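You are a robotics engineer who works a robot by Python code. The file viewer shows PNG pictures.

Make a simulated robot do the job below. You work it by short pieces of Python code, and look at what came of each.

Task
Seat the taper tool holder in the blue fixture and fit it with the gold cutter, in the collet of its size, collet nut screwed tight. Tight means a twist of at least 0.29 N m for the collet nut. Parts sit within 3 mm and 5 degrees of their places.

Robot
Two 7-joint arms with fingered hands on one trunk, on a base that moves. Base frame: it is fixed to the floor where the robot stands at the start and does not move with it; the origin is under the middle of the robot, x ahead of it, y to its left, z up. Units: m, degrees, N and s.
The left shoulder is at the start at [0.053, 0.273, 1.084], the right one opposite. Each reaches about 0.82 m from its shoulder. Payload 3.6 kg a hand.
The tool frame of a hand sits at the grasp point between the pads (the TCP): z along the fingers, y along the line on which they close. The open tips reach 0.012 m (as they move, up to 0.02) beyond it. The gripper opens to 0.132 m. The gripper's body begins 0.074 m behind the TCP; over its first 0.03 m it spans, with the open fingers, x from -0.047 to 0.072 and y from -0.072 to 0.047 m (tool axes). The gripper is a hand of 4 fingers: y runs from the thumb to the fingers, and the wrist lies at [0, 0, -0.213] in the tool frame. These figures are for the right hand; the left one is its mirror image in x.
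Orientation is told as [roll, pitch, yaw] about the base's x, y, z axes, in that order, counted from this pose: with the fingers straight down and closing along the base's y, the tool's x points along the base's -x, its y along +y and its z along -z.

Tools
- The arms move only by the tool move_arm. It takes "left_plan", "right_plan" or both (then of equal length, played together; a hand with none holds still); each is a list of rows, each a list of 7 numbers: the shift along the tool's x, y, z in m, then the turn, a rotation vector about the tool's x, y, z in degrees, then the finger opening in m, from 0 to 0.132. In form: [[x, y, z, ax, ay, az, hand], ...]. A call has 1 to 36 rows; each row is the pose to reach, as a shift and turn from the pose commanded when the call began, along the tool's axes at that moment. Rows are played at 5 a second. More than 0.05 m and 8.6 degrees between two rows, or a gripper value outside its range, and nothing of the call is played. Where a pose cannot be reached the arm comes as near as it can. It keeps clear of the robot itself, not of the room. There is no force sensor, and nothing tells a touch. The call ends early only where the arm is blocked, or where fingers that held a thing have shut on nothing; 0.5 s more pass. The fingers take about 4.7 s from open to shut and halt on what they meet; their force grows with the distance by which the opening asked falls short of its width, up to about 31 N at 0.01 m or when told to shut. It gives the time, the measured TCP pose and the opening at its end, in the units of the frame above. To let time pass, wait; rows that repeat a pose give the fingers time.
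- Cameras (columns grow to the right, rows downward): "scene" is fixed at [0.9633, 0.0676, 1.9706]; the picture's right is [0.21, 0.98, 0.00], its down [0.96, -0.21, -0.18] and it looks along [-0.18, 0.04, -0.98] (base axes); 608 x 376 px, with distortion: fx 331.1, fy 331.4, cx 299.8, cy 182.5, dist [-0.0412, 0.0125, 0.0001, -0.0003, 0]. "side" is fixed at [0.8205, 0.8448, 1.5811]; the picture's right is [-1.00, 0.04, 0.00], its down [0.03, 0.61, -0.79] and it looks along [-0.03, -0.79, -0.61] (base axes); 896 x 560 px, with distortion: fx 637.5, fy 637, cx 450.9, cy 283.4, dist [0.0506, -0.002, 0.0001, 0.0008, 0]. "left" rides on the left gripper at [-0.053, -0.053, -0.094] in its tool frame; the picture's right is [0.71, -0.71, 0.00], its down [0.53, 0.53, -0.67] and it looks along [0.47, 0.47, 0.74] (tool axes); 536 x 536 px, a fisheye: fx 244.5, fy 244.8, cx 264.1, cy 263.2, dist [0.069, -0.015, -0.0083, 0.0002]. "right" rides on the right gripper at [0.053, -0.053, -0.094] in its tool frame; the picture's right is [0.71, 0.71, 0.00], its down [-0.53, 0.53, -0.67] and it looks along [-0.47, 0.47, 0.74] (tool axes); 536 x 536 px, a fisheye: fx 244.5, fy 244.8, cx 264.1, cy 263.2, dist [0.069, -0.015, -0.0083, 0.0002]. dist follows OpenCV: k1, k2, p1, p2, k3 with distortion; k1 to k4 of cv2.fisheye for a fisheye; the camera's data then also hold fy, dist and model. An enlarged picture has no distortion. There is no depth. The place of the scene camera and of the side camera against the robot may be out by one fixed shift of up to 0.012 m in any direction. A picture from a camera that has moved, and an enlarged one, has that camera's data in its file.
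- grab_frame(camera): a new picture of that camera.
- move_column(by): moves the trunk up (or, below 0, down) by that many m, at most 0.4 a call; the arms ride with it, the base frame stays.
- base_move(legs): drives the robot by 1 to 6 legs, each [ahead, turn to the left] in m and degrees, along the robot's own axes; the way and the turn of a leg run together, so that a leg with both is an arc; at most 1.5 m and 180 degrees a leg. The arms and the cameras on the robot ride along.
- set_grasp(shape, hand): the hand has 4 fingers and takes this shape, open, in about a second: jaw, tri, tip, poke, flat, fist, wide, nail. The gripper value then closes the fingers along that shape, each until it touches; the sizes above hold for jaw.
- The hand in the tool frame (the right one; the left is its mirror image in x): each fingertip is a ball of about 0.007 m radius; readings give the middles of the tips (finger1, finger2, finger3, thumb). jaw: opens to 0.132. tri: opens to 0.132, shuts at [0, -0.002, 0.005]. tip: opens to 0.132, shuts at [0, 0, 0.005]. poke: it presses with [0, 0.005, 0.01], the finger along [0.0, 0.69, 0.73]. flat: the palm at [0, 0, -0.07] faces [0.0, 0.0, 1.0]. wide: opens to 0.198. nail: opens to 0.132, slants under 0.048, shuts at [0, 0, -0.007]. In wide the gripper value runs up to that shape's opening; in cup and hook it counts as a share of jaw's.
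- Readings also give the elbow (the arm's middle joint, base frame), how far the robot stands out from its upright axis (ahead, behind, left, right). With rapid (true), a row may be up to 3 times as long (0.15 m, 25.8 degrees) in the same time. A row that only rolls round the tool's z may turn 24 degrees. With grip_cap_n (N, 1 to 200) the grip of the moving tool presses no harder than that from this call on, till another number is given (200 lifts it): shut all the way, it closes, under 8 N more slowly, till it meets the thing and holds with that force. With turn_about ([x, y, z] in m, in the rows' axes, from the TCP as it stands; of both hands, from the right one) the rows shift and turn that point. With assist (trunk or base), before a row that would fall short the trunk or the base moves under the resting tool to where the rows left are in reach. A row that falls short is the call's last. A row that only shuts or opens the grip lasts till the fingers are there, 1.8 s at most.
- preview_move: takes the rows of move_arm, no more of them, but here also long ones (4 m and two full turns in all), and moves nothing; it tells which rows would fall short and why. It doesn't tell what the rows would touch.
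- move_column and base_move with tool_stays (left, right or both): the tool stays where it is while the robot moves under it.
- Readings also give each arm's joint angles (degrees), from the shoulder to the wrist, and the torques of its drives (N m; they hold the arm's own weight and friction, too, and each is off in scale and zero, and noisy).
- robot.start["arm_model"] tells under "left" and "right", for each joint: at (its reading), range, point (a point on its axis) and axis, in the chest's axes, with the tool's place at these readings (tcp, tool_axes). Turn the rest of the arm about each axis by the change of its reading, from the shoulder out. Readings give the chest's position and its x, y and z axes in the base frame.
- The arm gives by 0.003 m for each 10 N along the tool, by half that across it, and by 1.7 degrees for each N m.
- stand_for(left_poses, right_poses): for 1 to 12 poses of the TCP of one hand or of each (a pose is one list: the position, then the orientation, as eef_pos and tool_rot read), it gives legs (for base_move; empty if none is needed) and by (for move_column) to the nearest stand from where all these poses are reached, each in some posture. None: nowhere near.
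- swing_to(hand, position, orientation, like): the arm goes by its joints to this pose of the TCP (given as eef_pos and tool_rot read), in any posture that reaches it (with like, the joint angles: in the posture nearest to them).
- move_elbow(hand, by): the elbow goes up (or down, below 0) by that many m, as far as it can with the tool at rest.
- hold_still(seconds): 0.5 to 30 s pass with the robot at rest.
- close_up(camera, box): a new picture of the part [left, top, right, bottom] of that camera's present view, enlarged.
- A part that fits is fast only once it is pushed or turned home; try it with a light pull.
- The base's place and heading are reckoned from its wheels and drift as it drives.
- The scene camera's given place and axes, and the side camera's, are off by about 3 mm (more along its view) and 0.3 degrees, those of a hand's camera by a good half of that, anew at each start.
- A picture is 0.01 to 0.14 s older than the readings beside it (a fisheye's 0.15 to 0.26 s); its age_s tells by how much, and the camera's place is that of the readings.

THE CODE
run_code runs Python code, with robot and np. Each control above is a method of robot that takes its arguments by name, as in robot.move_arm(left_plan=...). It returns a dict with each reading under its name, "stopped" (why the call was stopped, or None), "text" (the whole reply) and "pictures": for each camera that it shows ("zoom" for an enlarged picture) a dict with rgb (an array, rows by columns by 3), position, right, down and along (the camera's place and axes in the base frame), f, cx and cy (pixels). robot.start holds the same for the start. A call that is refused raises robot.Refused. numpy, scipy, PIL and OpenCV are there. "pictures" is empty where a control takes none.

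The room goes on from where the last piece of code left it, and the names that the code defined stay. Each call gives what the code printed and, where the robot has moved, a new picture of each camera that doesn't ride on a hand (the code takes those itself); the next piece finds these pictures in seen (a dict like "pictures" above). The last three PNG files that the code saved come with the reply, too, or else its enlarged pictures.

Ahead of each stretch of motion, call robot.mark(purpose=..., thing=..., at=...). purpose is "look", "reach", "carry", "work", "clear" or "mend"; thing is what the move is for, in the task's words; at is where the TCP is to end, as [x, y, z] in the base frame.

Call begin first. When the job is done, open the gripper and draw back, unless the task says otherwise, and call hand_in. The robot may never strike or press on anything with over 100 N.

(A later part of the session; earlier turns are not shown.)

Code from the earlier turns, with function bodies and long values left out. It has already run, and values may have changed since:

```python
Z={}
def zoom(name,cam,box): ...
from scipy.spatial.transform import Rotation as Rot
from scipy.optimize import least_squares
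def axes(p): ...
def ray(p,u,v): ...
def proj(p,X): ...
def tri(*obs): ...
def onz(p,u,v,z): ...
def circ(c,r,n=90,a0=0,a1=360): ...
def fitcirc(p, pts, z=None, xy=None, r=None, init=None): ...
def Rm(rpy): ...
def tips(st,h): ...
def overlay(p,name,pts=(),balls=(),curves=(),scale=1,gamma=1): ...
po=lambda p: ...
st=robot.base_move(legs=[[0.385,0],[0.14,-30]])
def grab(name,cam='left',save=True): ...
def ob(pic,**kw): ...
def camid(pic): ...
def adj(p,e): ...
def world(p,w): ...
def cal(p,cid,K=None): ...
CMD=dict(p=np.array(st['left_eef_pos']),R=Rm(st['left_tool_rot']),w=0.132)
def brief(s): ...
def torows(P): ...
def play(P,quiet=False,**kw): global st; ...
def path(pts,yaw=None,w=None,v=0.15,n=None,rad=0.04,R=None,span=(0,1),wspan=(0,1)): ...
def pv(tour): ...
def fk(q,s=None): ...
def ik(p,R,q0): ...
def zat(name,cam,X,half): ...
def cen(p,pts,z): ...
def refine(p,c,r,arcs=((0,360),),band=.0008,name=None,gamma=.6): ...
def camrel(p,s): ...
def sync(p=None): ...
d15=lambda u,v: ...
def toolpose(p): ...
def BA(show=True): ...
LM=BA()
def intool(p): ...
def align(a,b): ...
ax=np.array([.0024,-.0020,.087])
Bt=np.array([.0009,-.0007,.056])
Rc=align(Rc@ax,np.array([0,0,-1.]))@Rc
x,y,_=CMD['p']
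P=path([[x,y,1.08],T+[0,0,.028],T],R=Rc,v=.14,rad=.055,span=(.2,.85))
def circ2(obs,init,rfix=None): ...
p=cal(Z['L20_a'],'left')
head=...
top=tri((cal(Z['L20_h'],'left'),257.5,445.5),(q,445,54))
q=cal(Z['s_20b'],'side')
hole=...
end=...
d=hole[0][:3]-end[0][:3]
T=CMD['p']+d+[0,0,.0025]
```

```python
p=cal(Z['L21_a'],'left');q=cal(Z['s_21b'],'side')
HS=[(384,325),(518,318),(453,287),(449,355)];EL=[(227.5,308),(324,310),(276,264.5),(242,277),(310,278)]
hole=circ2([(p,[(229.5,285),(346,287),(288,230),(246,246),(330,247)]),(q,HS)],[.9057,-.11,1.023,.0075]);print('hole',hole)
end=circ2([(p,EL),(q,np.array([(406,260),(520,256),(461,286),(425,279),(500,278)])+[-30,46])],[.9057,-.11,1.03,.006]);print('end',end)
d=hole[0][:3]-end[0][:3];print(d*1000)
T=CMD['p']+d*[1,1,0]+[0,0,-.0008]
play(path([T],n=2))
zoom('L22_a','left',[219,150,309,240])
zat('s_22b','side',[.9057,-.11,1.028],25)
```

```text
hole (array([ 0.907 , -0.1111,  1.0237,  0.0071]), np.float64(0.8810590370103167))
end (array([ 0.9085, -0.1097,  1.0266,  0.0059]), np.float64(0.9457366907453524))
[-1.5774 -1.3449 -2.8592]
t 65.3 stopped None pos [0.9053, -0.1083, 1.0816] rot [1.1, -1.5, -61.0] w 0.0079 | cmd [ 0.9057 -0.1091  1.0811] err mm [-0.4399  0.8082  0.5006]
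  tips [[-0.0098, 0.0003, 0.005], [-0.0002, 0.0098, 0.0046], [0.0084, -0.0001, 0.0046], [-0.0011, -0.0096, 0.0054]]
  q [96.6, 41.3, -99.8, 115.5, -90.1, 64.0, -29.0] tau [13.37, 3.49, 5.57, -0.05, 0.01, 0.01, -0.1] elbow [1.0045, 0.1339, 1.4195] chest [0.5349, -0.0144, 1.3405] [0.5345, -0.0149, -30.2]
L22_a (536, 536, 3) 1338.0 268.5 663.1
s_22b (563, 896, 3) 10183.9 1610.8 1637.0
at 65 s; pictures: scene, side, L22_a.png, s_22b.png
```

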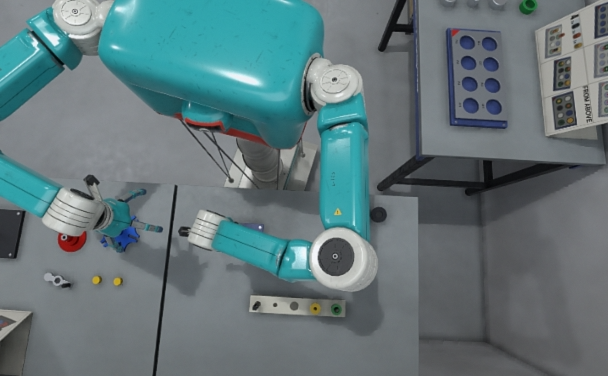

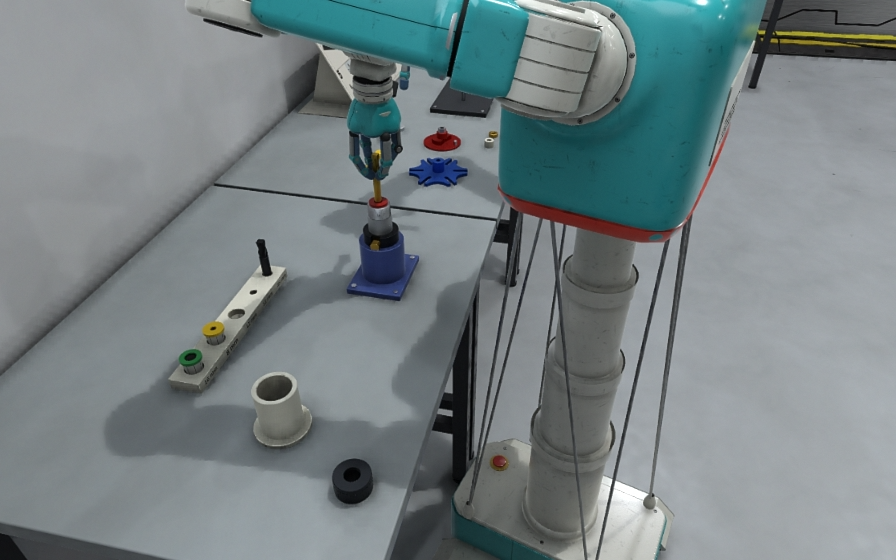

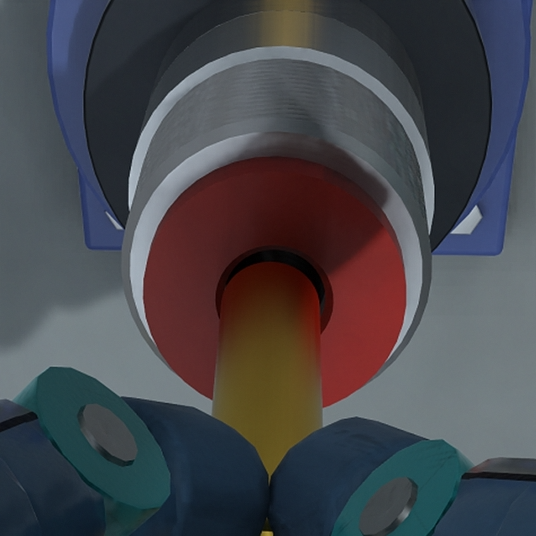

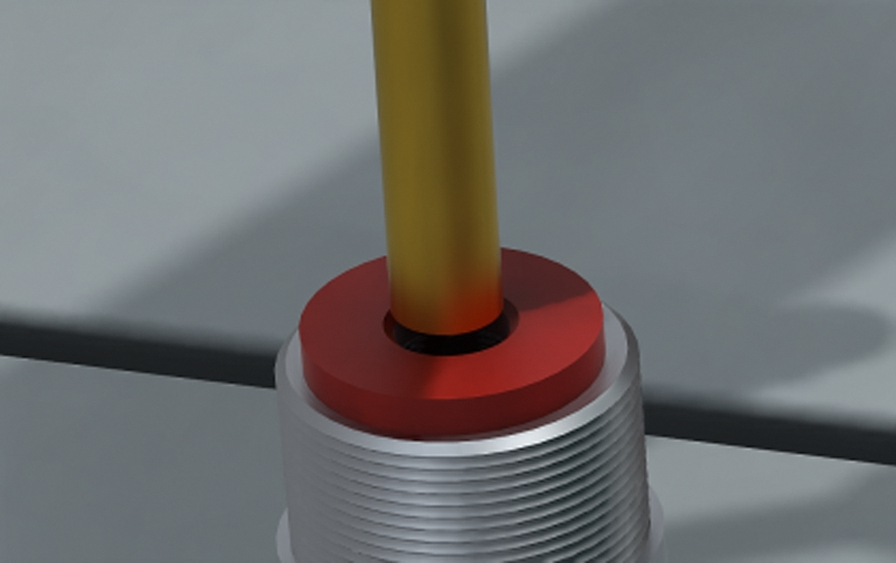

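```python
T=CMD['p']+[-.0003,-.0002,0]
play([(T+[0,0,-z],Rc,0.) for z in(.001,.0025,.0045,.007,.010,.014)])
zoom('L23_h','left',[164,130,364,330])
zat('s_23','side',[.9057,-.11,1.06],62)
```

```text
t 67.0 stopped None pos [0.9052, -0.1087, 1.0661] rot [1.1, -1.5, -61.0] w 0.0079 | cmd [ 0.9054 -0.1093  1.0671] err mm [-0.2399  0.6082 -0.9994]
  tips [[-0.0098, 0.0003, 0.005], [-0.0002, 0.0098, 0.0046], [0.0084, -0.0001, 0.0046], [-0.0011, -0.0096, 0.0054]]
  q [95.2, 40.3, -100.6, 114.7, -91.9, 63.2, -28.5] tau [12.97, 3.25, 5.63, -0.4, 0.03, -0.01, -0.05] elbow [1.0078, 0.1298, 1.411] chest [0.5349, -0.0143, 1.3405] [0.5345, -0.0149, -30.2]
L23_h (536, 536, 3) 571.0 268.1 362.7
s_23 (563, 896, 3) 4614.8 989.0 1014.4
at 67 s; pictures: scene, side, L23_h.png, s_23.png
```

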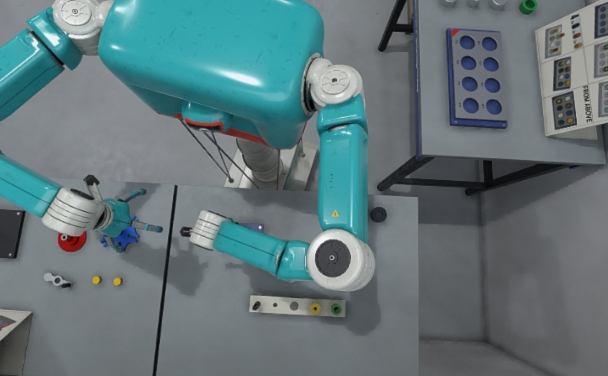

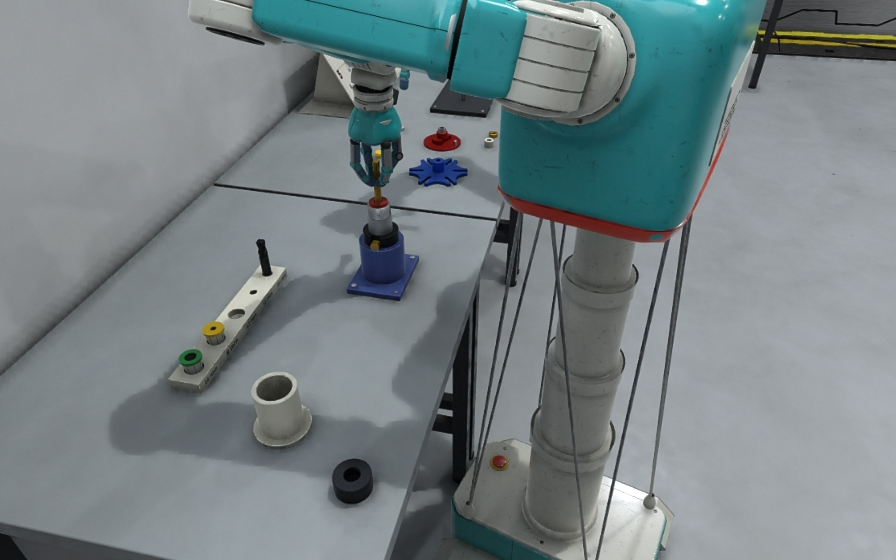

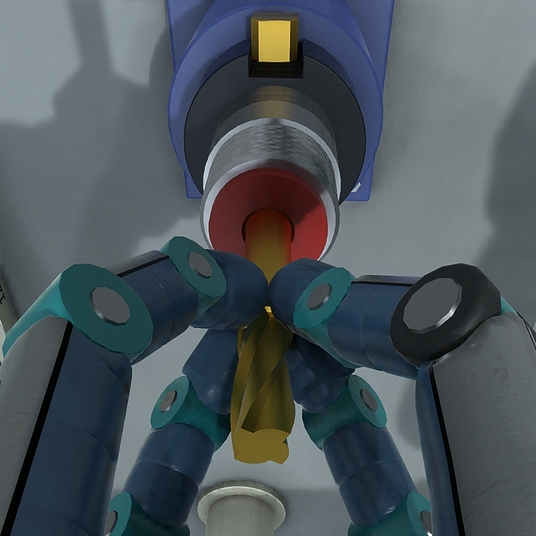

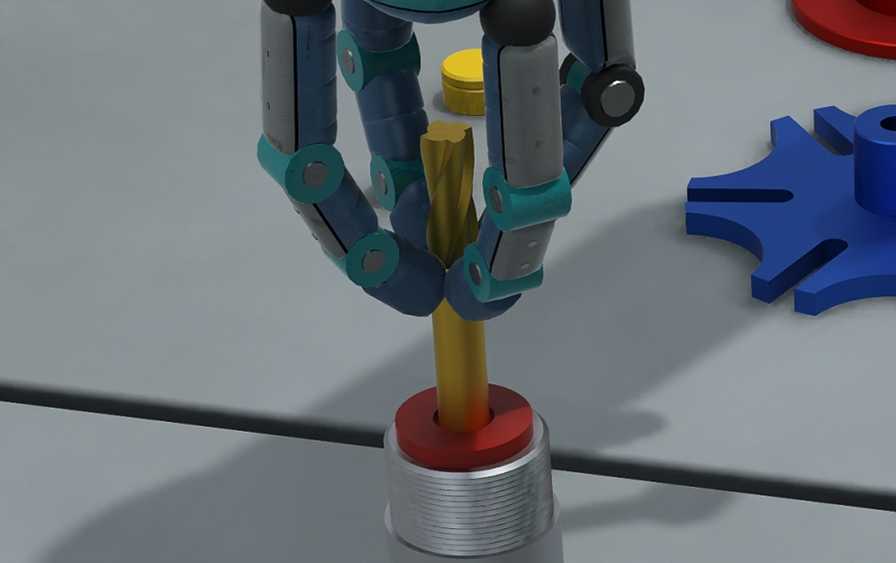

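```python
robot.mark(purpose='work',thing='gold cutter',at=[0.9054,-0.1093,1.037])
x,y,_=CMD['p']
play(path([[x,y,1.0365]],n=7))
zoom('L24_h','left',[164,130,364,330])
zat('s_24','side',[.9057,-.11,1.06],62)
```

```text
t 68.9 stopped None pos [0.9057, -0.1092, 1.0373] rot [1.1, -1.5, -61.0] w 0.0081 | cmd [ 0.9054 -0.1093  1.0365] err mm [0.2601 0.1082 0.8   ]
  tips [[-0.0098, 0.0003, 0.005], [-0.0002, 0.0098, 0.0046], [0.0096, -0.0002, 0.0039], [-0.0011, -0.0096, 0.0054]]
  q [93.0, 38.0, -103.4, 112.8, -95.2, 60.6, -27.6] tau [12.25, 3.22, 4.15, -0.18, -0.01, -0.08, -0.05] elbow [1.0055, 0.1209, 1.3949] chest [0.5345, -0.0142, 1.3404] [0.5345, -0.0149, -30.2]
L24_h (536, 536, 3) 571.0 268.1 362.7
s_24 (563, 896, 3) 4614.8 989.0 1014.4
at 69 s; pictures: scene, side, L24_h.png, s_24.png
```

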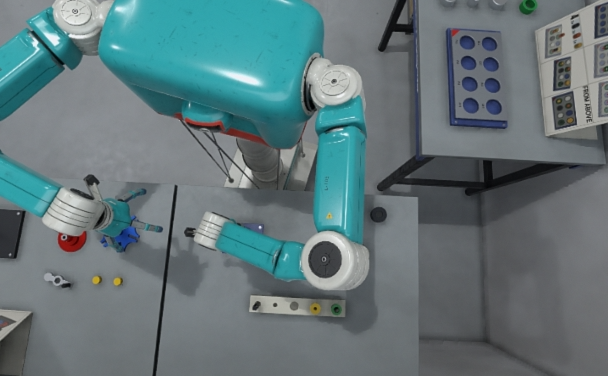

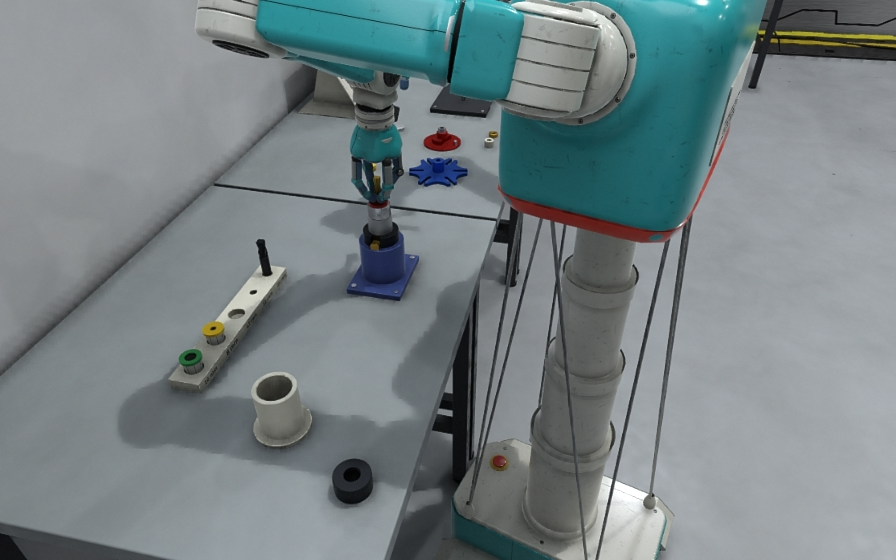

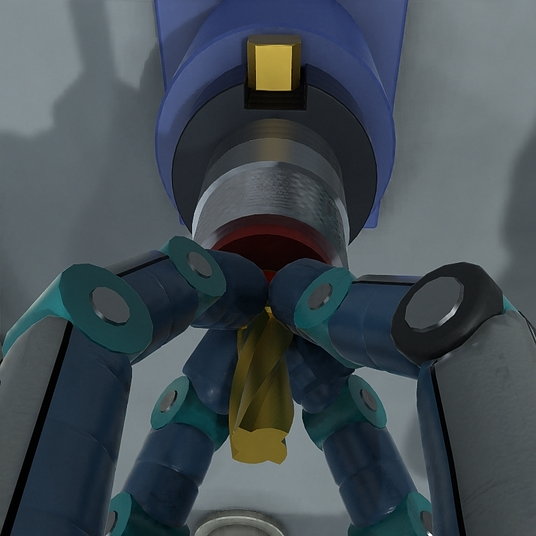

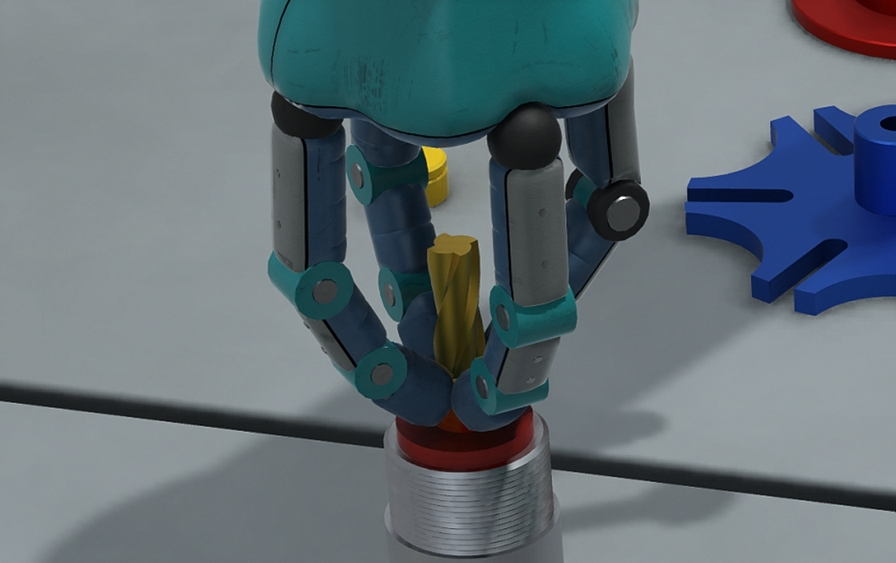

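```python
robot.mark(purpose='clear',thing='gold cutter',at=[0.906,-0.11,1.095])
x,y,_=CMD['p']
P=[(np.array([x,y,1.0365]),Rc,0.034)]+[(p,R,0.04) for p,R,w in path([[.9062,-.1097,1.095]],yaw=-61,n=4)]
play(P)
zoom('L25_h','left',[164,130,364,330])
zat('s_25','side',[.9057,-.11,1.06],62)
```

```text
t 71.7 stopped None pos [0.9064, -0.1112, 1.0944] rot [0.2, -0.2, -60.9] w 0.0412 | cmd [ 0.9062 -0.1097  1.095 ] err mm [ 0.2 -1.5 -0.6]
  tips [[-0.0256, 0.0004, 0.0052], [-0.0009, 0.0273, 0.0049], [0.0264, 0.0001, 0.0048], [0.0, -0.0266, 0.0048]]
  q [97.6, 41.8, -98.6, 114.2, -85.9, 65.1, -31.9] tau [12.99, 3.32, 5.47, -1.21, -0.02, -0.04, -0.1] elbow [1.0062, 0.1325, 1.4271] chest [0.5348, -0.0143, 1.3403] [0.5345, -0.0149, -30.2]
L25_h (536, 536, 3) 571.0 268.1 362.7
s_25 (563, 896, 3) 4614.8 989.0 1014.4
at 72 s; pictures: scene, side, L25_h.png, s_25.png
```

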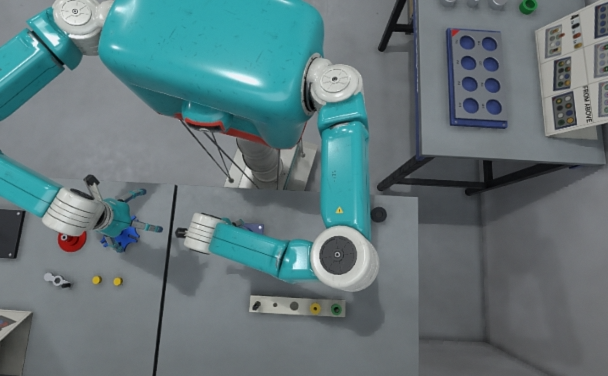

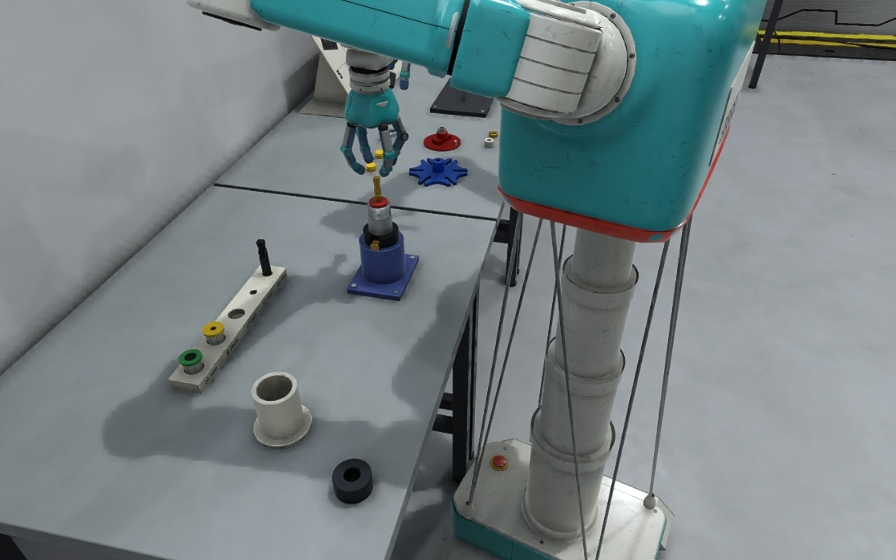

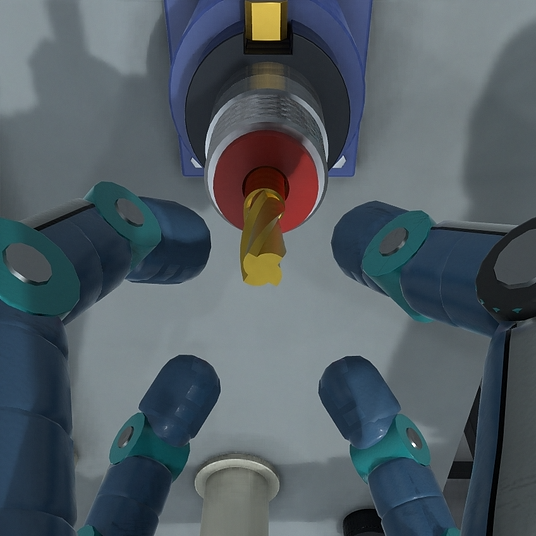

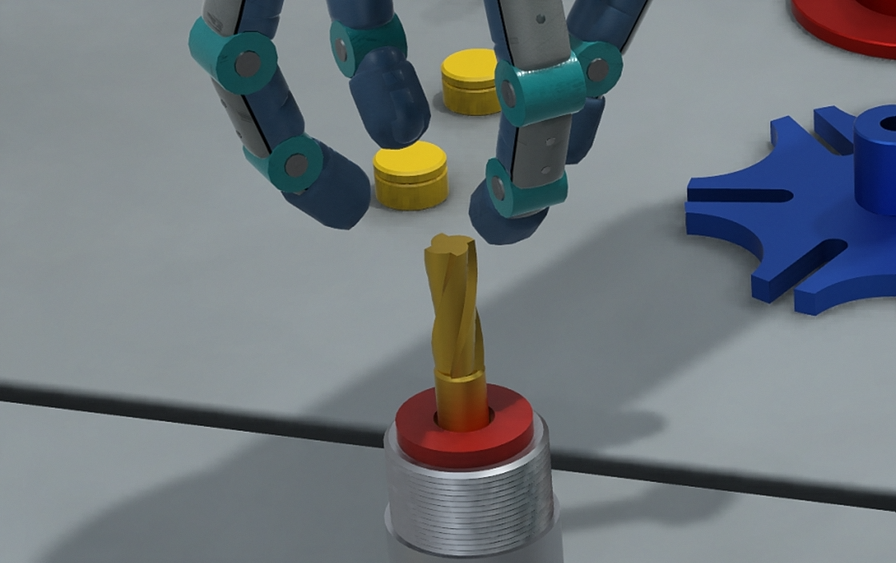

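```python
for n,cid,pts,c0 in(('L3_h2','left',[(201,303),(222,345),(270,364),(318,345),(338,303)],(268,391)),('L1_h','left',[(222,264),(245,284),(268,289),(290,283),(312,265)],(266,335)),('t_hold','scene',[(330,160),(370,200),(330,240),(358,172),(358,228)],(356.5,204))):
    p=cal(Z[n],cid);c,r,e=refine(p,onz(p,*c0,1.0145),.015,band=.0005)
    x,e=fitcirc(p,pts,xy=c[:2],init=[.98,.011]);print(n,c,r,'floor depth',1.0145-x[0],x[1],e)
top=tri((cal(Z['L25_h'],'left'),263,270),(cal(Z['s_25'],'side'),450,244));print('cutter top',top)
Nn=LM['N']
P=path([[0.95,-0.02,1.09],[0.975,0.15,1.02],[Nn[0],Nn[1],0.985],[Nn[0],Nn[1],0.905]],yaw=45,w=0.066,v=.17,rad=.07,span=(0,.95))
print(len(P),robot.preview_move(left_plan=torows(P))['text'].split('\n')[0])
q=np.array(st['left_joint angles'])
for p_,R_,w_ in P:
    q,e=ik(p_,R_,q);print(p_,q.round(),round(e,2))
```

```text
L3_h2 [1.0374 0.2362 1.0145] 0.015322110493396523 floor depth 0.03410372376221371 0.01070408264629593 0.000301708950356824
L1_h [1.0364 0.2374 1.0145] 0.014541381650668981 floor depth 0.034331801389130945 0.01006520170344185 0.00026175703577244365
t_hold [1.0358 0.2377 1.0145] 0.014968948885014816 floor depth 0.03703088932961329 0.010993845949578853 0.0002458237361379744
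cutter top (array([ 0.9068, -0.1103,  1.0703]), [0.0007, 0.0007])
20 every row is in reach
[ 0.9081 -0.1059  1.0948] [ 97.  43. -99. 114. -86.  65. -32.] 0.0
[ 0.9136 -0.0945  1.0942] [ 97.  45. -99. 116. -86.  65. -30.] 0.0
[ 0.9228 -0.0756  1.093 ] [  97.   48. -100.  118.  -87.   64.  -27.] 0.0
[ 0.9344 -0.0486  1.0899] [  96.   53. -102.  121.  -88.   63.  -23.] 0.0
[ 0.9454 -0.0172  1.0837] [  95.   59. -104.  124.  -91.   62.  -19.] 0.0
[0.9538 0.0142 1.0747] [  93.   65. -105.  127.  -93.   61.  -14.] 0.0
[0.9596 0.0454 1.0631] [  91.   70. -107.  129.  -96.   60.  -10.] 0.0
[0.9642 0.0764 1.0503] [  88.   75. -109.  131. -100.   58.   -5.] 0.0
[0.968  0.1076 1.0379] [  86.   79. -111.  132. -103.   57.   -2.] 0.0
[0.969  0.1395 1.027 ] [  83.   85. -113.  133. -106.   55.    1.] 0.0
[0.9669 0.1719 1.0177] [  80.   90. -115.  134. -109.   53.    5.] 0.0
[0.9618 0.2044 1.0102] [  78.   95. -117.  134. -111.   50.    8.] 0.0
[0.9543 0.2368 1.0042] [  75.  100. -118.  135. -113.   48.   10.] 0.0
[0.9466 0.2692 0.9983] [  73.  105. -120.  135. -115.   45.   12.] 0.0
[0.939  0.3008 0.9894] [  70.  109. -123.  133. -116.   41.   15.] 0.0
[0.9328 0.3267 0.9691] [  67.  109. -125.  130. -120.   35.   21.] 0.0
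[0.9298 0.3392 0.9428] [  62.  105. -126.  126. -125.   30.   31.] 0.0
[0.9291 0.3422 0.9219] [  59.  101. -126.  123. -130.   27.   39.] 0.0
[0.9291 0.3424 0.9092] [  56.   98. -125.  121. -133.   26.   43.] 0.0
[0.9291 0.3424 0.905 ] [  56.   98. -125.  121. -134.   26.   44.] 0.0
at 72 s; pictures: scene, side
```

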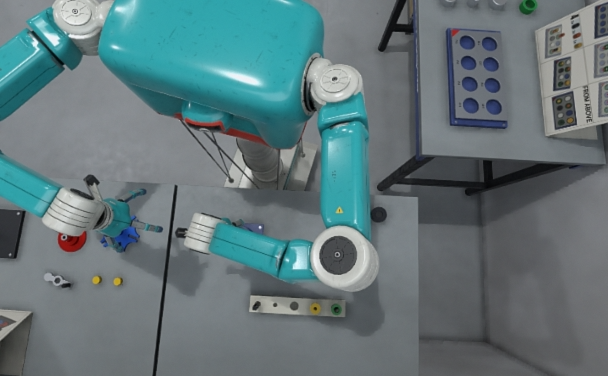

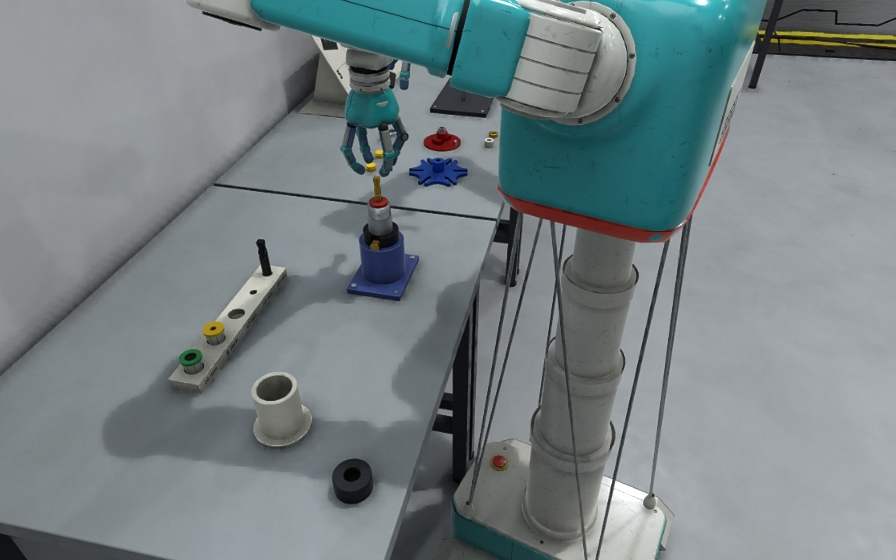

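```python
robot.mark(purpose='reach',thing='collet nut',at=[float(Nn[0]),float(Nn[1]),0.881])
play(P)
zoom('L26_h','left',[174,140,354,320])
zat('s_26','side',Nn,75)
pt=intool(Z['L26_h']);t=toolpose(Z['L26_h'])[0];print(t,fk(st['left_joint angles'])[0])
```

```text
t 76.0 stopped None pos [0.9298, 0.3422, 0.9046] rot [-0.3, -0.2, 45.0] w 0.0656 | cmd [0.9291 0.3424 0.905 ] err mm [ 0.7234 -0.2113 -0.4   ]
  tips [[-0.0387, -0.0006, 0.005], [-0.0009, 0.039, 0.005], [0.0398, 0.0006, 0.0052], [0.0005, -0.0387, 0.0049]]
  q [54.5, 97.8, -123.6, 120.7, -134.0, 25.8, 43.8] tau [3.39, 7.52, 2.18, 0.81, -0.08, 0.05, -0.04] elbow [0.906, 0.4489, 1.387] chest [0.5346, -0.0141, 1.3409] [0.5344, -0.0149, -30.2]
L26_h (536, 536, 3) 650.2 268.1 371.5
s_26 (563, 896, 3) 3828.6 1044.6 -856.6
[0.9307 0.3433 0.9038] [0.9296 0.3428 0.9053]
at 76 s; pictures: scene, side, L26_h.png, s_26.png
```

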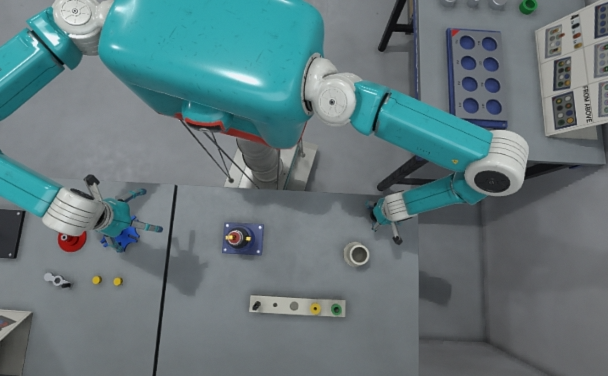

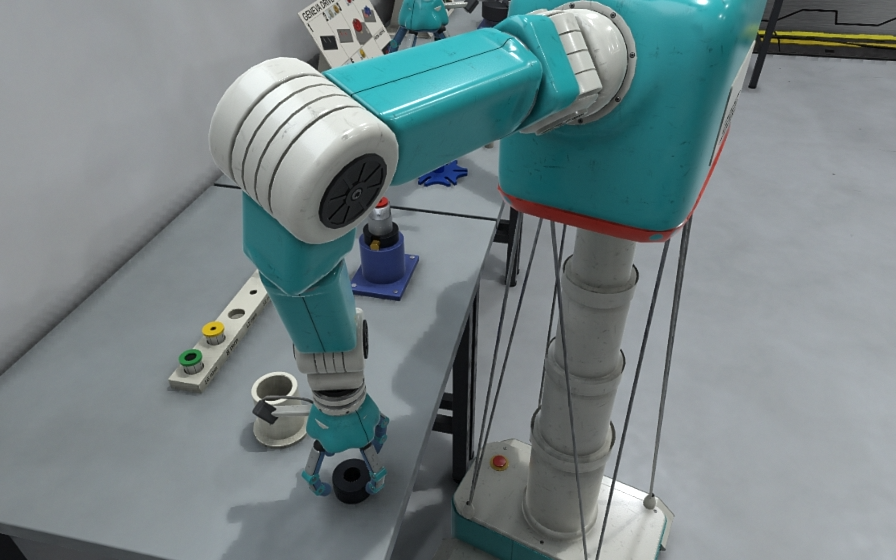

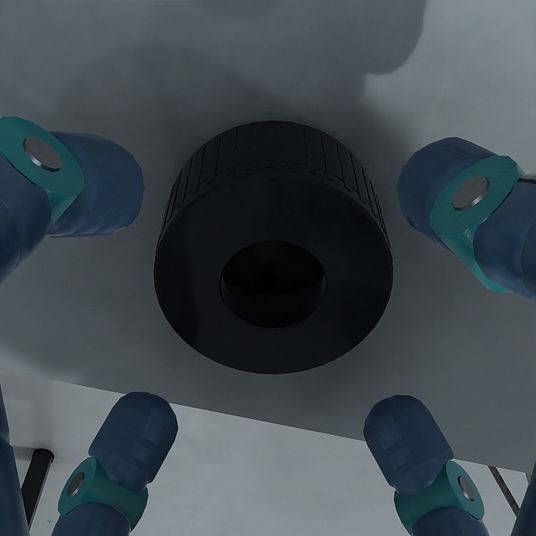

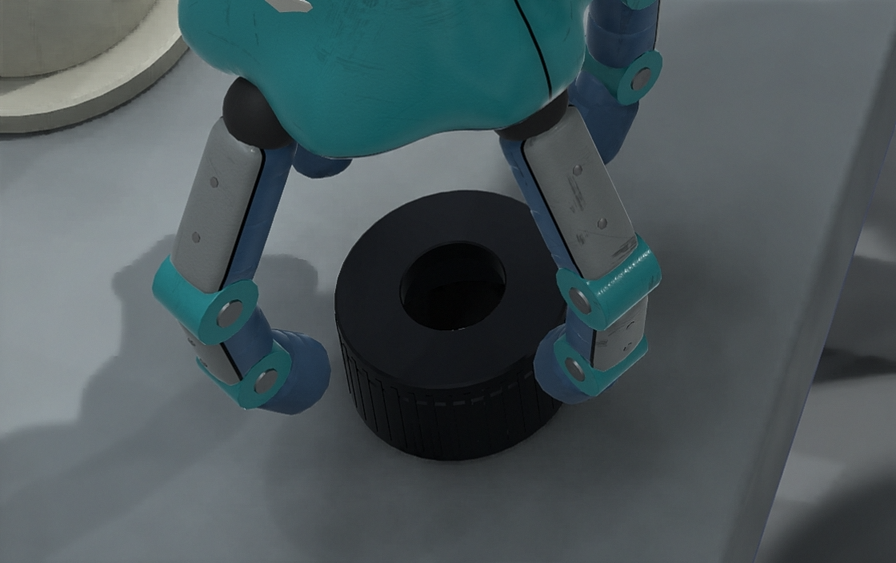

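```python
c,r=cen(pt,[(154,272),(393,270),(273,374),(190,343),(357,341)],.016);print(c,r,cen(pt,[(220,284),(327,284),(273,240),(273,328)],.016))
dxy=(CMD['R']@[c[0],c[1],0]+(t+np.array(st['left_eef_pos']))/2-CMD['p'])*[1,1,0];print(dxy*1000)
assert np.linalg.norm(dxy)<.004
T=CMD['p']+dxy;T[2]=0.8812
P=path([T+[0,0,.012],T],w=0.060,n=3,rad=.01)
P+=[(P[-1][0],P[-1][1],0.0)]*3
play(P,grip_cap_n=200)
zoom('L27_h','left',[174,140,354,320])
zat('s_27','side',Nn,75)
```

```text
[-0.0004 -0.0013  0.016 ] 0.024562323401191067 (array([-0.    , -0.0011,  0.016 ]), np.float64(0.011069124248554501))
[ 2.3526 -0.3299 -0.    ]
t 79.1 stopped None pos [0.9332, 0.3415, 0.8807] rot [-0.1, -0.1, 44.8] w 0.0442 | cmd [0.9314 0.3421 0.8812] err mm [ 1.7708 -0.5814 -0.5   ]
  tips [[-0.0266, -0.0001, 0.0047], [-0.0003, 0.0294, 0.0046], [0.0283, -0.0009, 0.004], [-0.0005, -0.0264, 0.004]]
  q [50.5, 93.5, -121.4, 116.9, -137.6, 24.4, 48.3] tau [4.98, 8.4, 2.22, 1.0, 0.11, 0.05, -0.08] elbow [0.9145, 0.442, 1.3683] chest [0.5347, -0.014, 1.3409] [0.5345, -0.0149, -30.2]
L27_h (536, 536, 3) 650.2 268.1 371.5
s_27 (563, 896, 3) 3828.6 1044.6 -856.6
at 79 s; pictures: scene, side, L27_h.png, s_27.png
```

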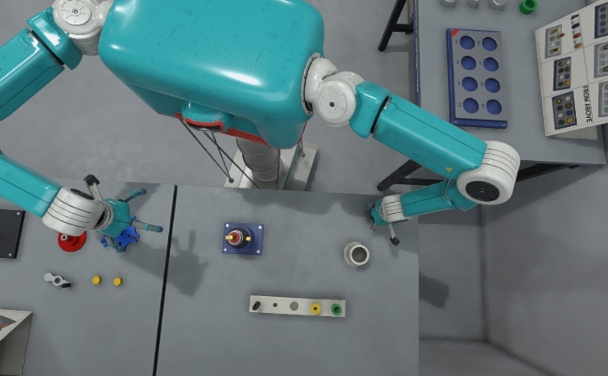

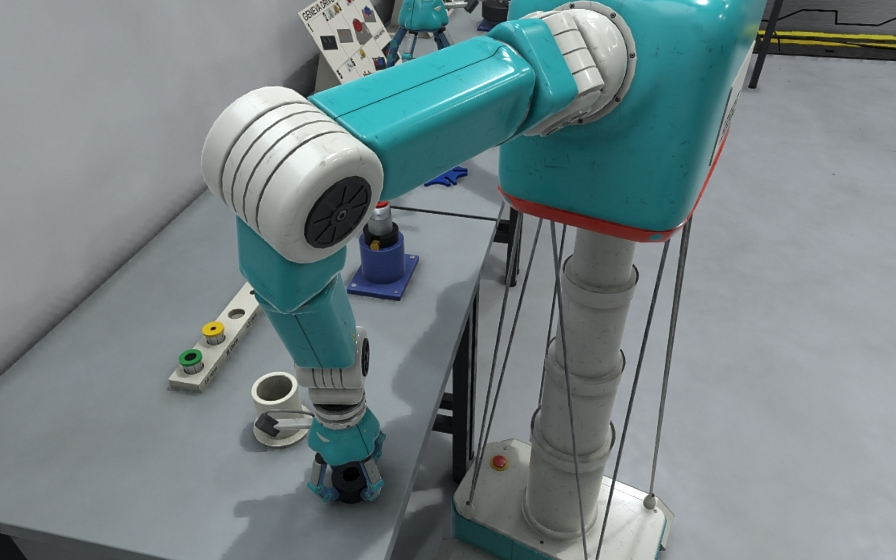

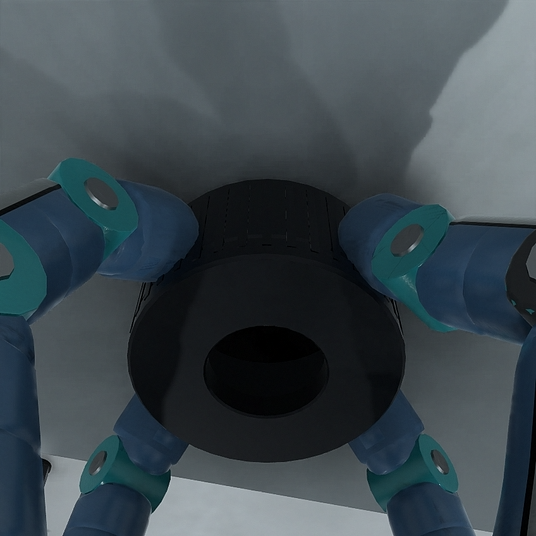

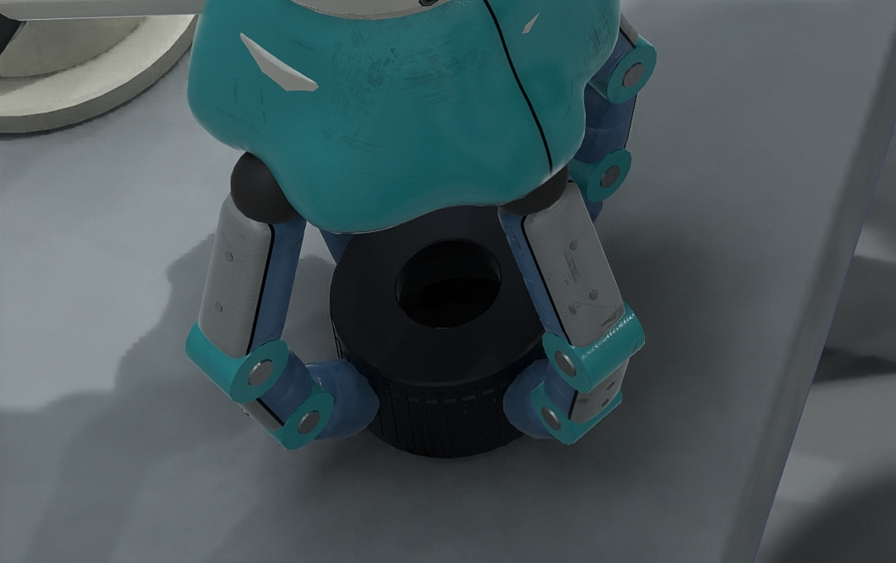

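```python
robot.mark(purpose='carry',thing='collet nut',at=[0.906,-0.11,1.03])
x,y,_=CMD['p']
P=path([[x,y,0.985],[0.98,0.15,1.03],[0.95,-0.02,1.112],[0.9062,-0.1097,1.112],[0.9062,-0.1097,1.100]],yaw=135,v=.15,rad=.06,span=(.1,.95))
print(len(P),robot.preview_move(left_plan=torows(P))['text'].split('\n')[0])
play(P)
zoom('L28_h','left',[164,120,364,320])
zat('s_28','side',[.9057,-.11,1.06],75)
print([l for l in st['text'].split('\n') if 'allow' in l])
```

```text
25 every row is in reach
t 84.5 stopped None pos [0.9059, -0.111, 1.0996] rot [0.2, -0.2, 134.8] w 0.0442 | cmd [ 0.9062 -0.1097  1.1   ] err mm [-0.3 -1.3 -0.4]
  tips [[-0.0266, -0.0001, 0.0047], [-0.0003, 0.0294, 0.0046], [0.0283, -0.0009, 0.004], [-0.0005, -0.0264, 0.004]]
  q [91.5, 42.8, -90.4, 114.2, -88.3, 72.4, 163.4] tau [13.33, 3.66, 6.1, -0.25, 0.0, -0.01, -0.03] elbow [1.0115, 0.1439, 1.4008] chest [0.5345, -0.0162, 1.3398] [0.5345, -0.0149, -30.2]
L28_h (536, 536, 3) 562.5 268.1 390.1
s_28 (563, 896, 3) 3818.3 895.4 887.9
["left joints allow a turn about the tool's z of: [330.0, -10.0]"]
at 85 s; pictures: scene, side, L28_h.png, s_28.png
```

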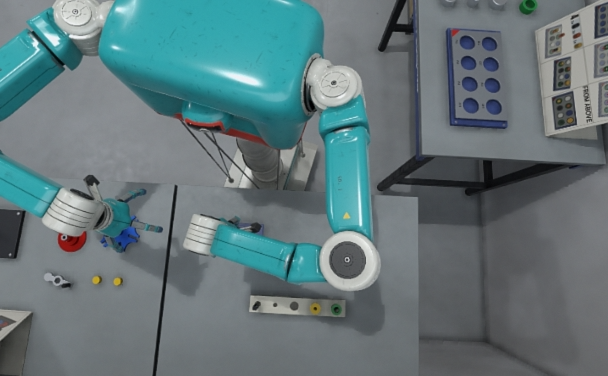

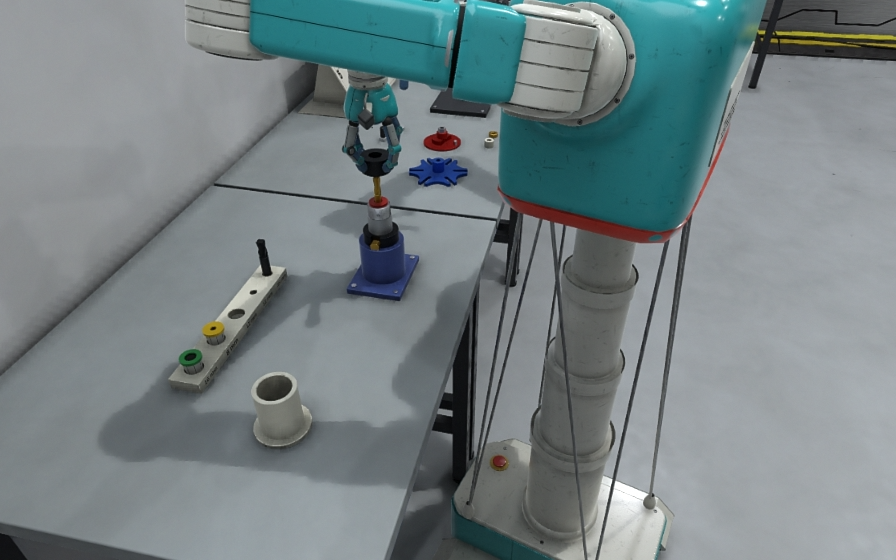

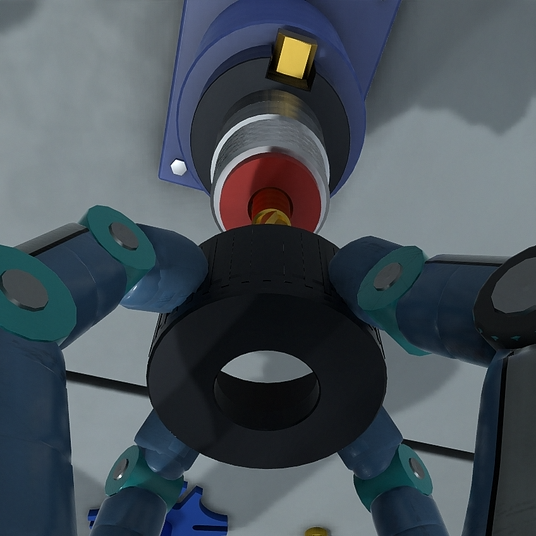

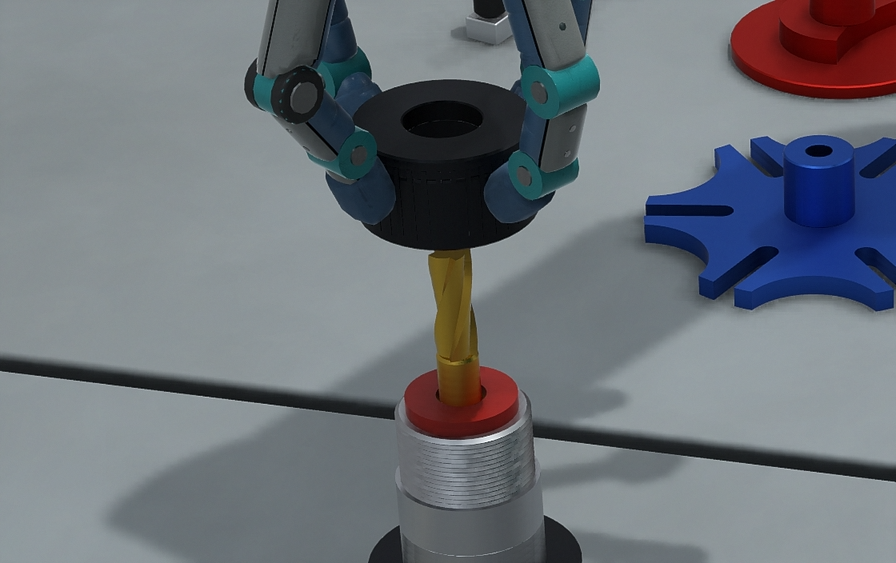

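```python
pt=intool(Z['L28_h'])
NT=[(147,370),(386,372),(267,468),(185,437),(350,438),(267,293)]
for z in(-.009,-.0075,-.006): print('nut',refine(pt,*cen(pt,NT,z),band=.0005),cen(pt,[(214,388),(320,389),(267,350),(267,431)],z))
for z in(.074,.076,.078): print('collet',cen(pt,[(219.5,207),(322,208),(271,156),(235,170),(307,171)],z))
p=cal(Z['L28_h'],'left');q=cal(Z['s_28'],'side')
print('nut side',onz(q,442,119,1.107),'collet side',onz(q,461,393,1.024))
print(toolpose(Z['L28_h'])[0],fk(st['left_joint angles'])[0])
```

```text
nut (array([ 0.0004,  0.0015, -0.009 ]), np.float64(0.024563076995426012), 0.08746050777823713) (array([ 0.0006,  0.0015, -0.009 ]), np.float64(0.011316587011142963))
nut (array([ 0.0013,  0.0024, -0.0075]), np.float64(0.024984846940813245), 0.08934217927773595) (array([ 0.0016,  0.0024, -0.0075]), np.float64(0.011510084600236893))
nut (array([ 0.0023,  0.0034, -0.006 ]), np.float64(0.025417085350747375), 0.09492410709305461) (array([ 0.0025,  0.0034, -0.006 ]), np.float64(0.011703582189330855))
collet (array([-0.0012, -0.0017,  0.074 ]), np.float64(0.0161828692206605))
collet (array([-0.0006, -0.0011,  0.076 ]), np.float64(0.016372445674599227))
collet (array([ 0.    , -0.0004,  0.078 ]), np.float64(0.01656202212853796))
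nut side [ 0.9059 -0.1168  1.107 ] collet side [ 0.906  -0.1113  1.024 ]
[ 0.906  -0.1091  1.0987] [ 0.9058 -0.1115  1.1011]
at 85 s; pictures: none, as the robot has not moved
```

```python
play(path([[0.9055,-0.1084,1.09],[0.9055,-0.1084,1.042]],v=.05,rad=.006))
zoom('L29_h','left',[174,140,354,320])
zat('s_29','side',[.9057,-.11,1.035],45)
print(toolpose(Z['L29_h'])[0],fk(st['left_joint angles'])[0])
```

```text
t 86.6 stopped None pos [0.9054, -0.1082, 1.0409] rot [0.2, -0.2, 134.8] w 0.0443 | cmd [ 0.9055 -0.1084  1.042 ] err mm [-0.1  0.2 -1.1]
  tips [[-0.0266, -0.0001, 0.0047], [0.0, 0.0295, 0.0036], [0.0283, -0.0009, 0.004], [-0.0005, -0.0264, 0.004]]
  q [85.7, 39.5, -94.3, 111.7, -95.8, 68.7, 164.6] tau [14.35, 3.63, 6.29, 0.51, 0.0, 0.13, -0.03] elbow [1.0124, 0.1374, 1.3638] chest [0.5345, -0.0164, 1.3398] [0.5345, -0.0149, -30.2]
L29_h (536, 536, 3) 650.2 268.1 371.5
s_29 (563, 896, 3) 6359.3 1174.1 1162.3
[ 0.9055 -0.108   1.0413] [ 0.9047 -0.1103  1.0422]
at 87 s; pictures: scene, side, L29_h.png, s_29.png
```

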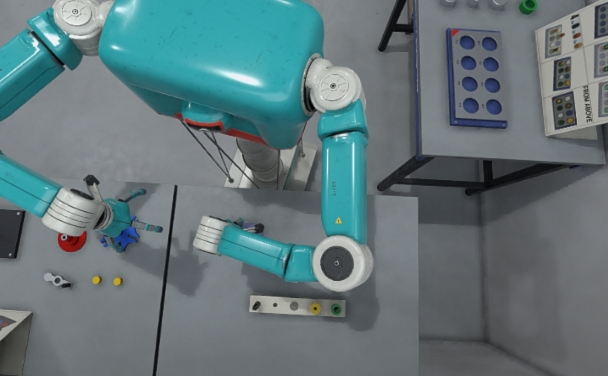

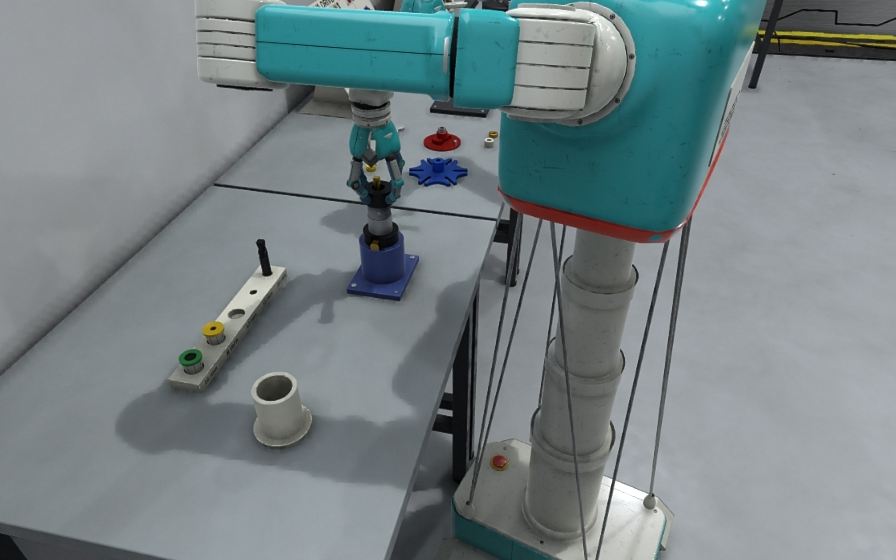

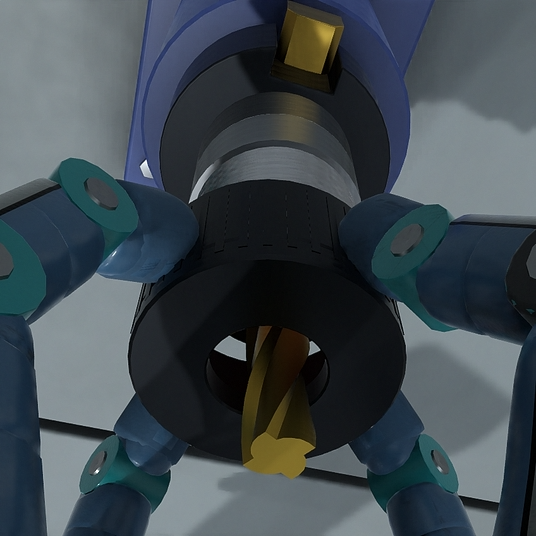

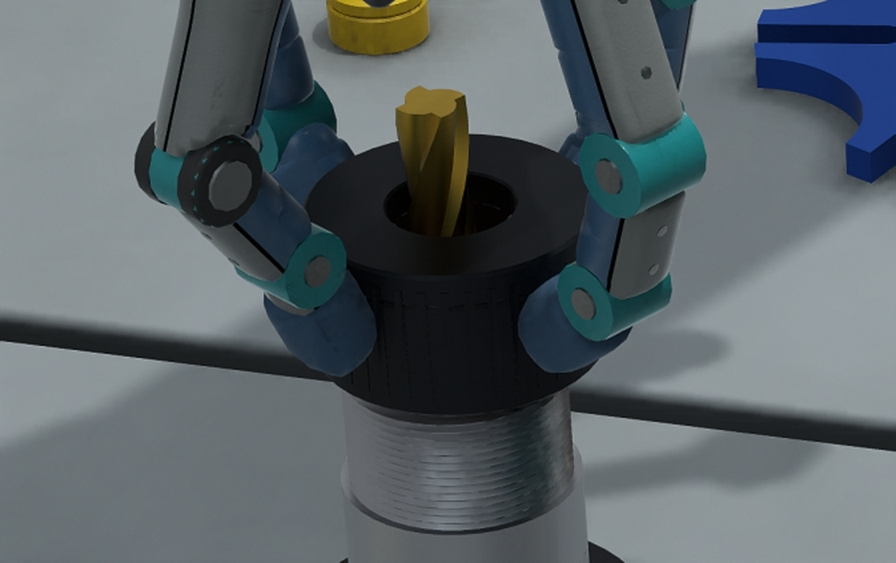

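```python
p=cal(Z['L29_h'],'left');q=cal(Z['s_29'],'side')
for z in(1.048,1.049,1.050,1.051):
    a=refine(p,*cen(p,[(129,356),(405,358),(267,260),(175,428),(360,428)],z),band=.0006);b=refine(q,*cen(q,[(384,207),(517,201),(450,237),(450,171)],z),band=.0005)
    print(z,a,cen(p,[(205,370),(329,370),(267,325),(225,404),(312,402)],z),b)
for z in(.966,.967,.968): print('flange',refine(p,*cen(p,[(161,152),(390,152),(200,72),(355,75),(168,190),(385,185)],z),band=.0008))
print('nut bottom',circ2([(p,[(195,203),(230,185),(267,179.5),(305,185),(345,205)]),(q,[(340,386),(390,409),(455,416),(530,404),(590,371)])],[.905,-.11,1.022],.0247))
print('step',cen(q,[(346,490),(400,524),(460,532),(520,524),(575,488)],.998))
overlay(q,'o1',curves=[circ([.9060,-.1105,z],r,70) for z,r in((.998,.0197),(1.0225,.0247),(1.05,.0245),(1.05,.0113))],gamma=.6)
```

```text
1.048 (array([ 0.905 , -0.1108,  1.048 ]), np.float64(0.02552449615436732), 0.07229084450561217) (array([ 0.9049, -0.1112,  1.048 ]), np.float64(0.011496774798640428)) (array([ 0.9049, -0.115 ,  1.048 ]), np.float64(0.011112740060066345), 0.12596990199584873)
1.049 (array([ 0.9049, -0.1099,  1.049 ]), np.float64(0.02534166519434988), 0.03746480887887628) (array([ 0.9049, -0.1103,  1.049 ]), np.float64(0.011368923643012533)) (array([ 0.9047, -0.1131,  1.049 ]), np.float64(0.011065857156840336), 0.1388236970908674)
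1.05 (array([ 0.9049, -0.109 ,  1.05  ]), np.float64(0.025065442070959586), 0.04317445171759561) (array([ 0.9049, -0.1094,  1.05  ]), np.float64(0.011241072487395176)) (array([ 0.9046, -0.1113,  1.05  ]), np.float64(0.011045232343381277), 0.13810182173771507)
1.051 (array([ 0.9049, -0.1082,  1.051 ]), np.float64(0.024786447449544866), 0.04214076617295448) (array([ 0.9049, -0.1085,  1.051 ]), np.float64(0.011113221331752583)) (array([ 0.9044, -0.1095,  1.051 ]), np.float64(0.011033585528281403), 0.12763858994748953)
flange (array([ 0.9069, -0.1083,  0.966 ]), np.float64(0.03139567859139592), 0.15593104815672493)
flange (array([ 0.9069, -0.1079,  0.967 ]), np.float64(0.031199768808329854), 0.15215705203293003)
flange (array([ 0.9069, -0.1074,  0.968 ]), np.float64(0.03102139380144976), 0.15776412858732775)
nut bottom (array([ 0.9042, -0.1086,  1.0249]), np.float64(0.7323032600684253))
step (array([ 0.9053, -0.1112,  0.998 ]), np.float64(0.020980322298347755))
at 87 s; pictures: o1.png
```

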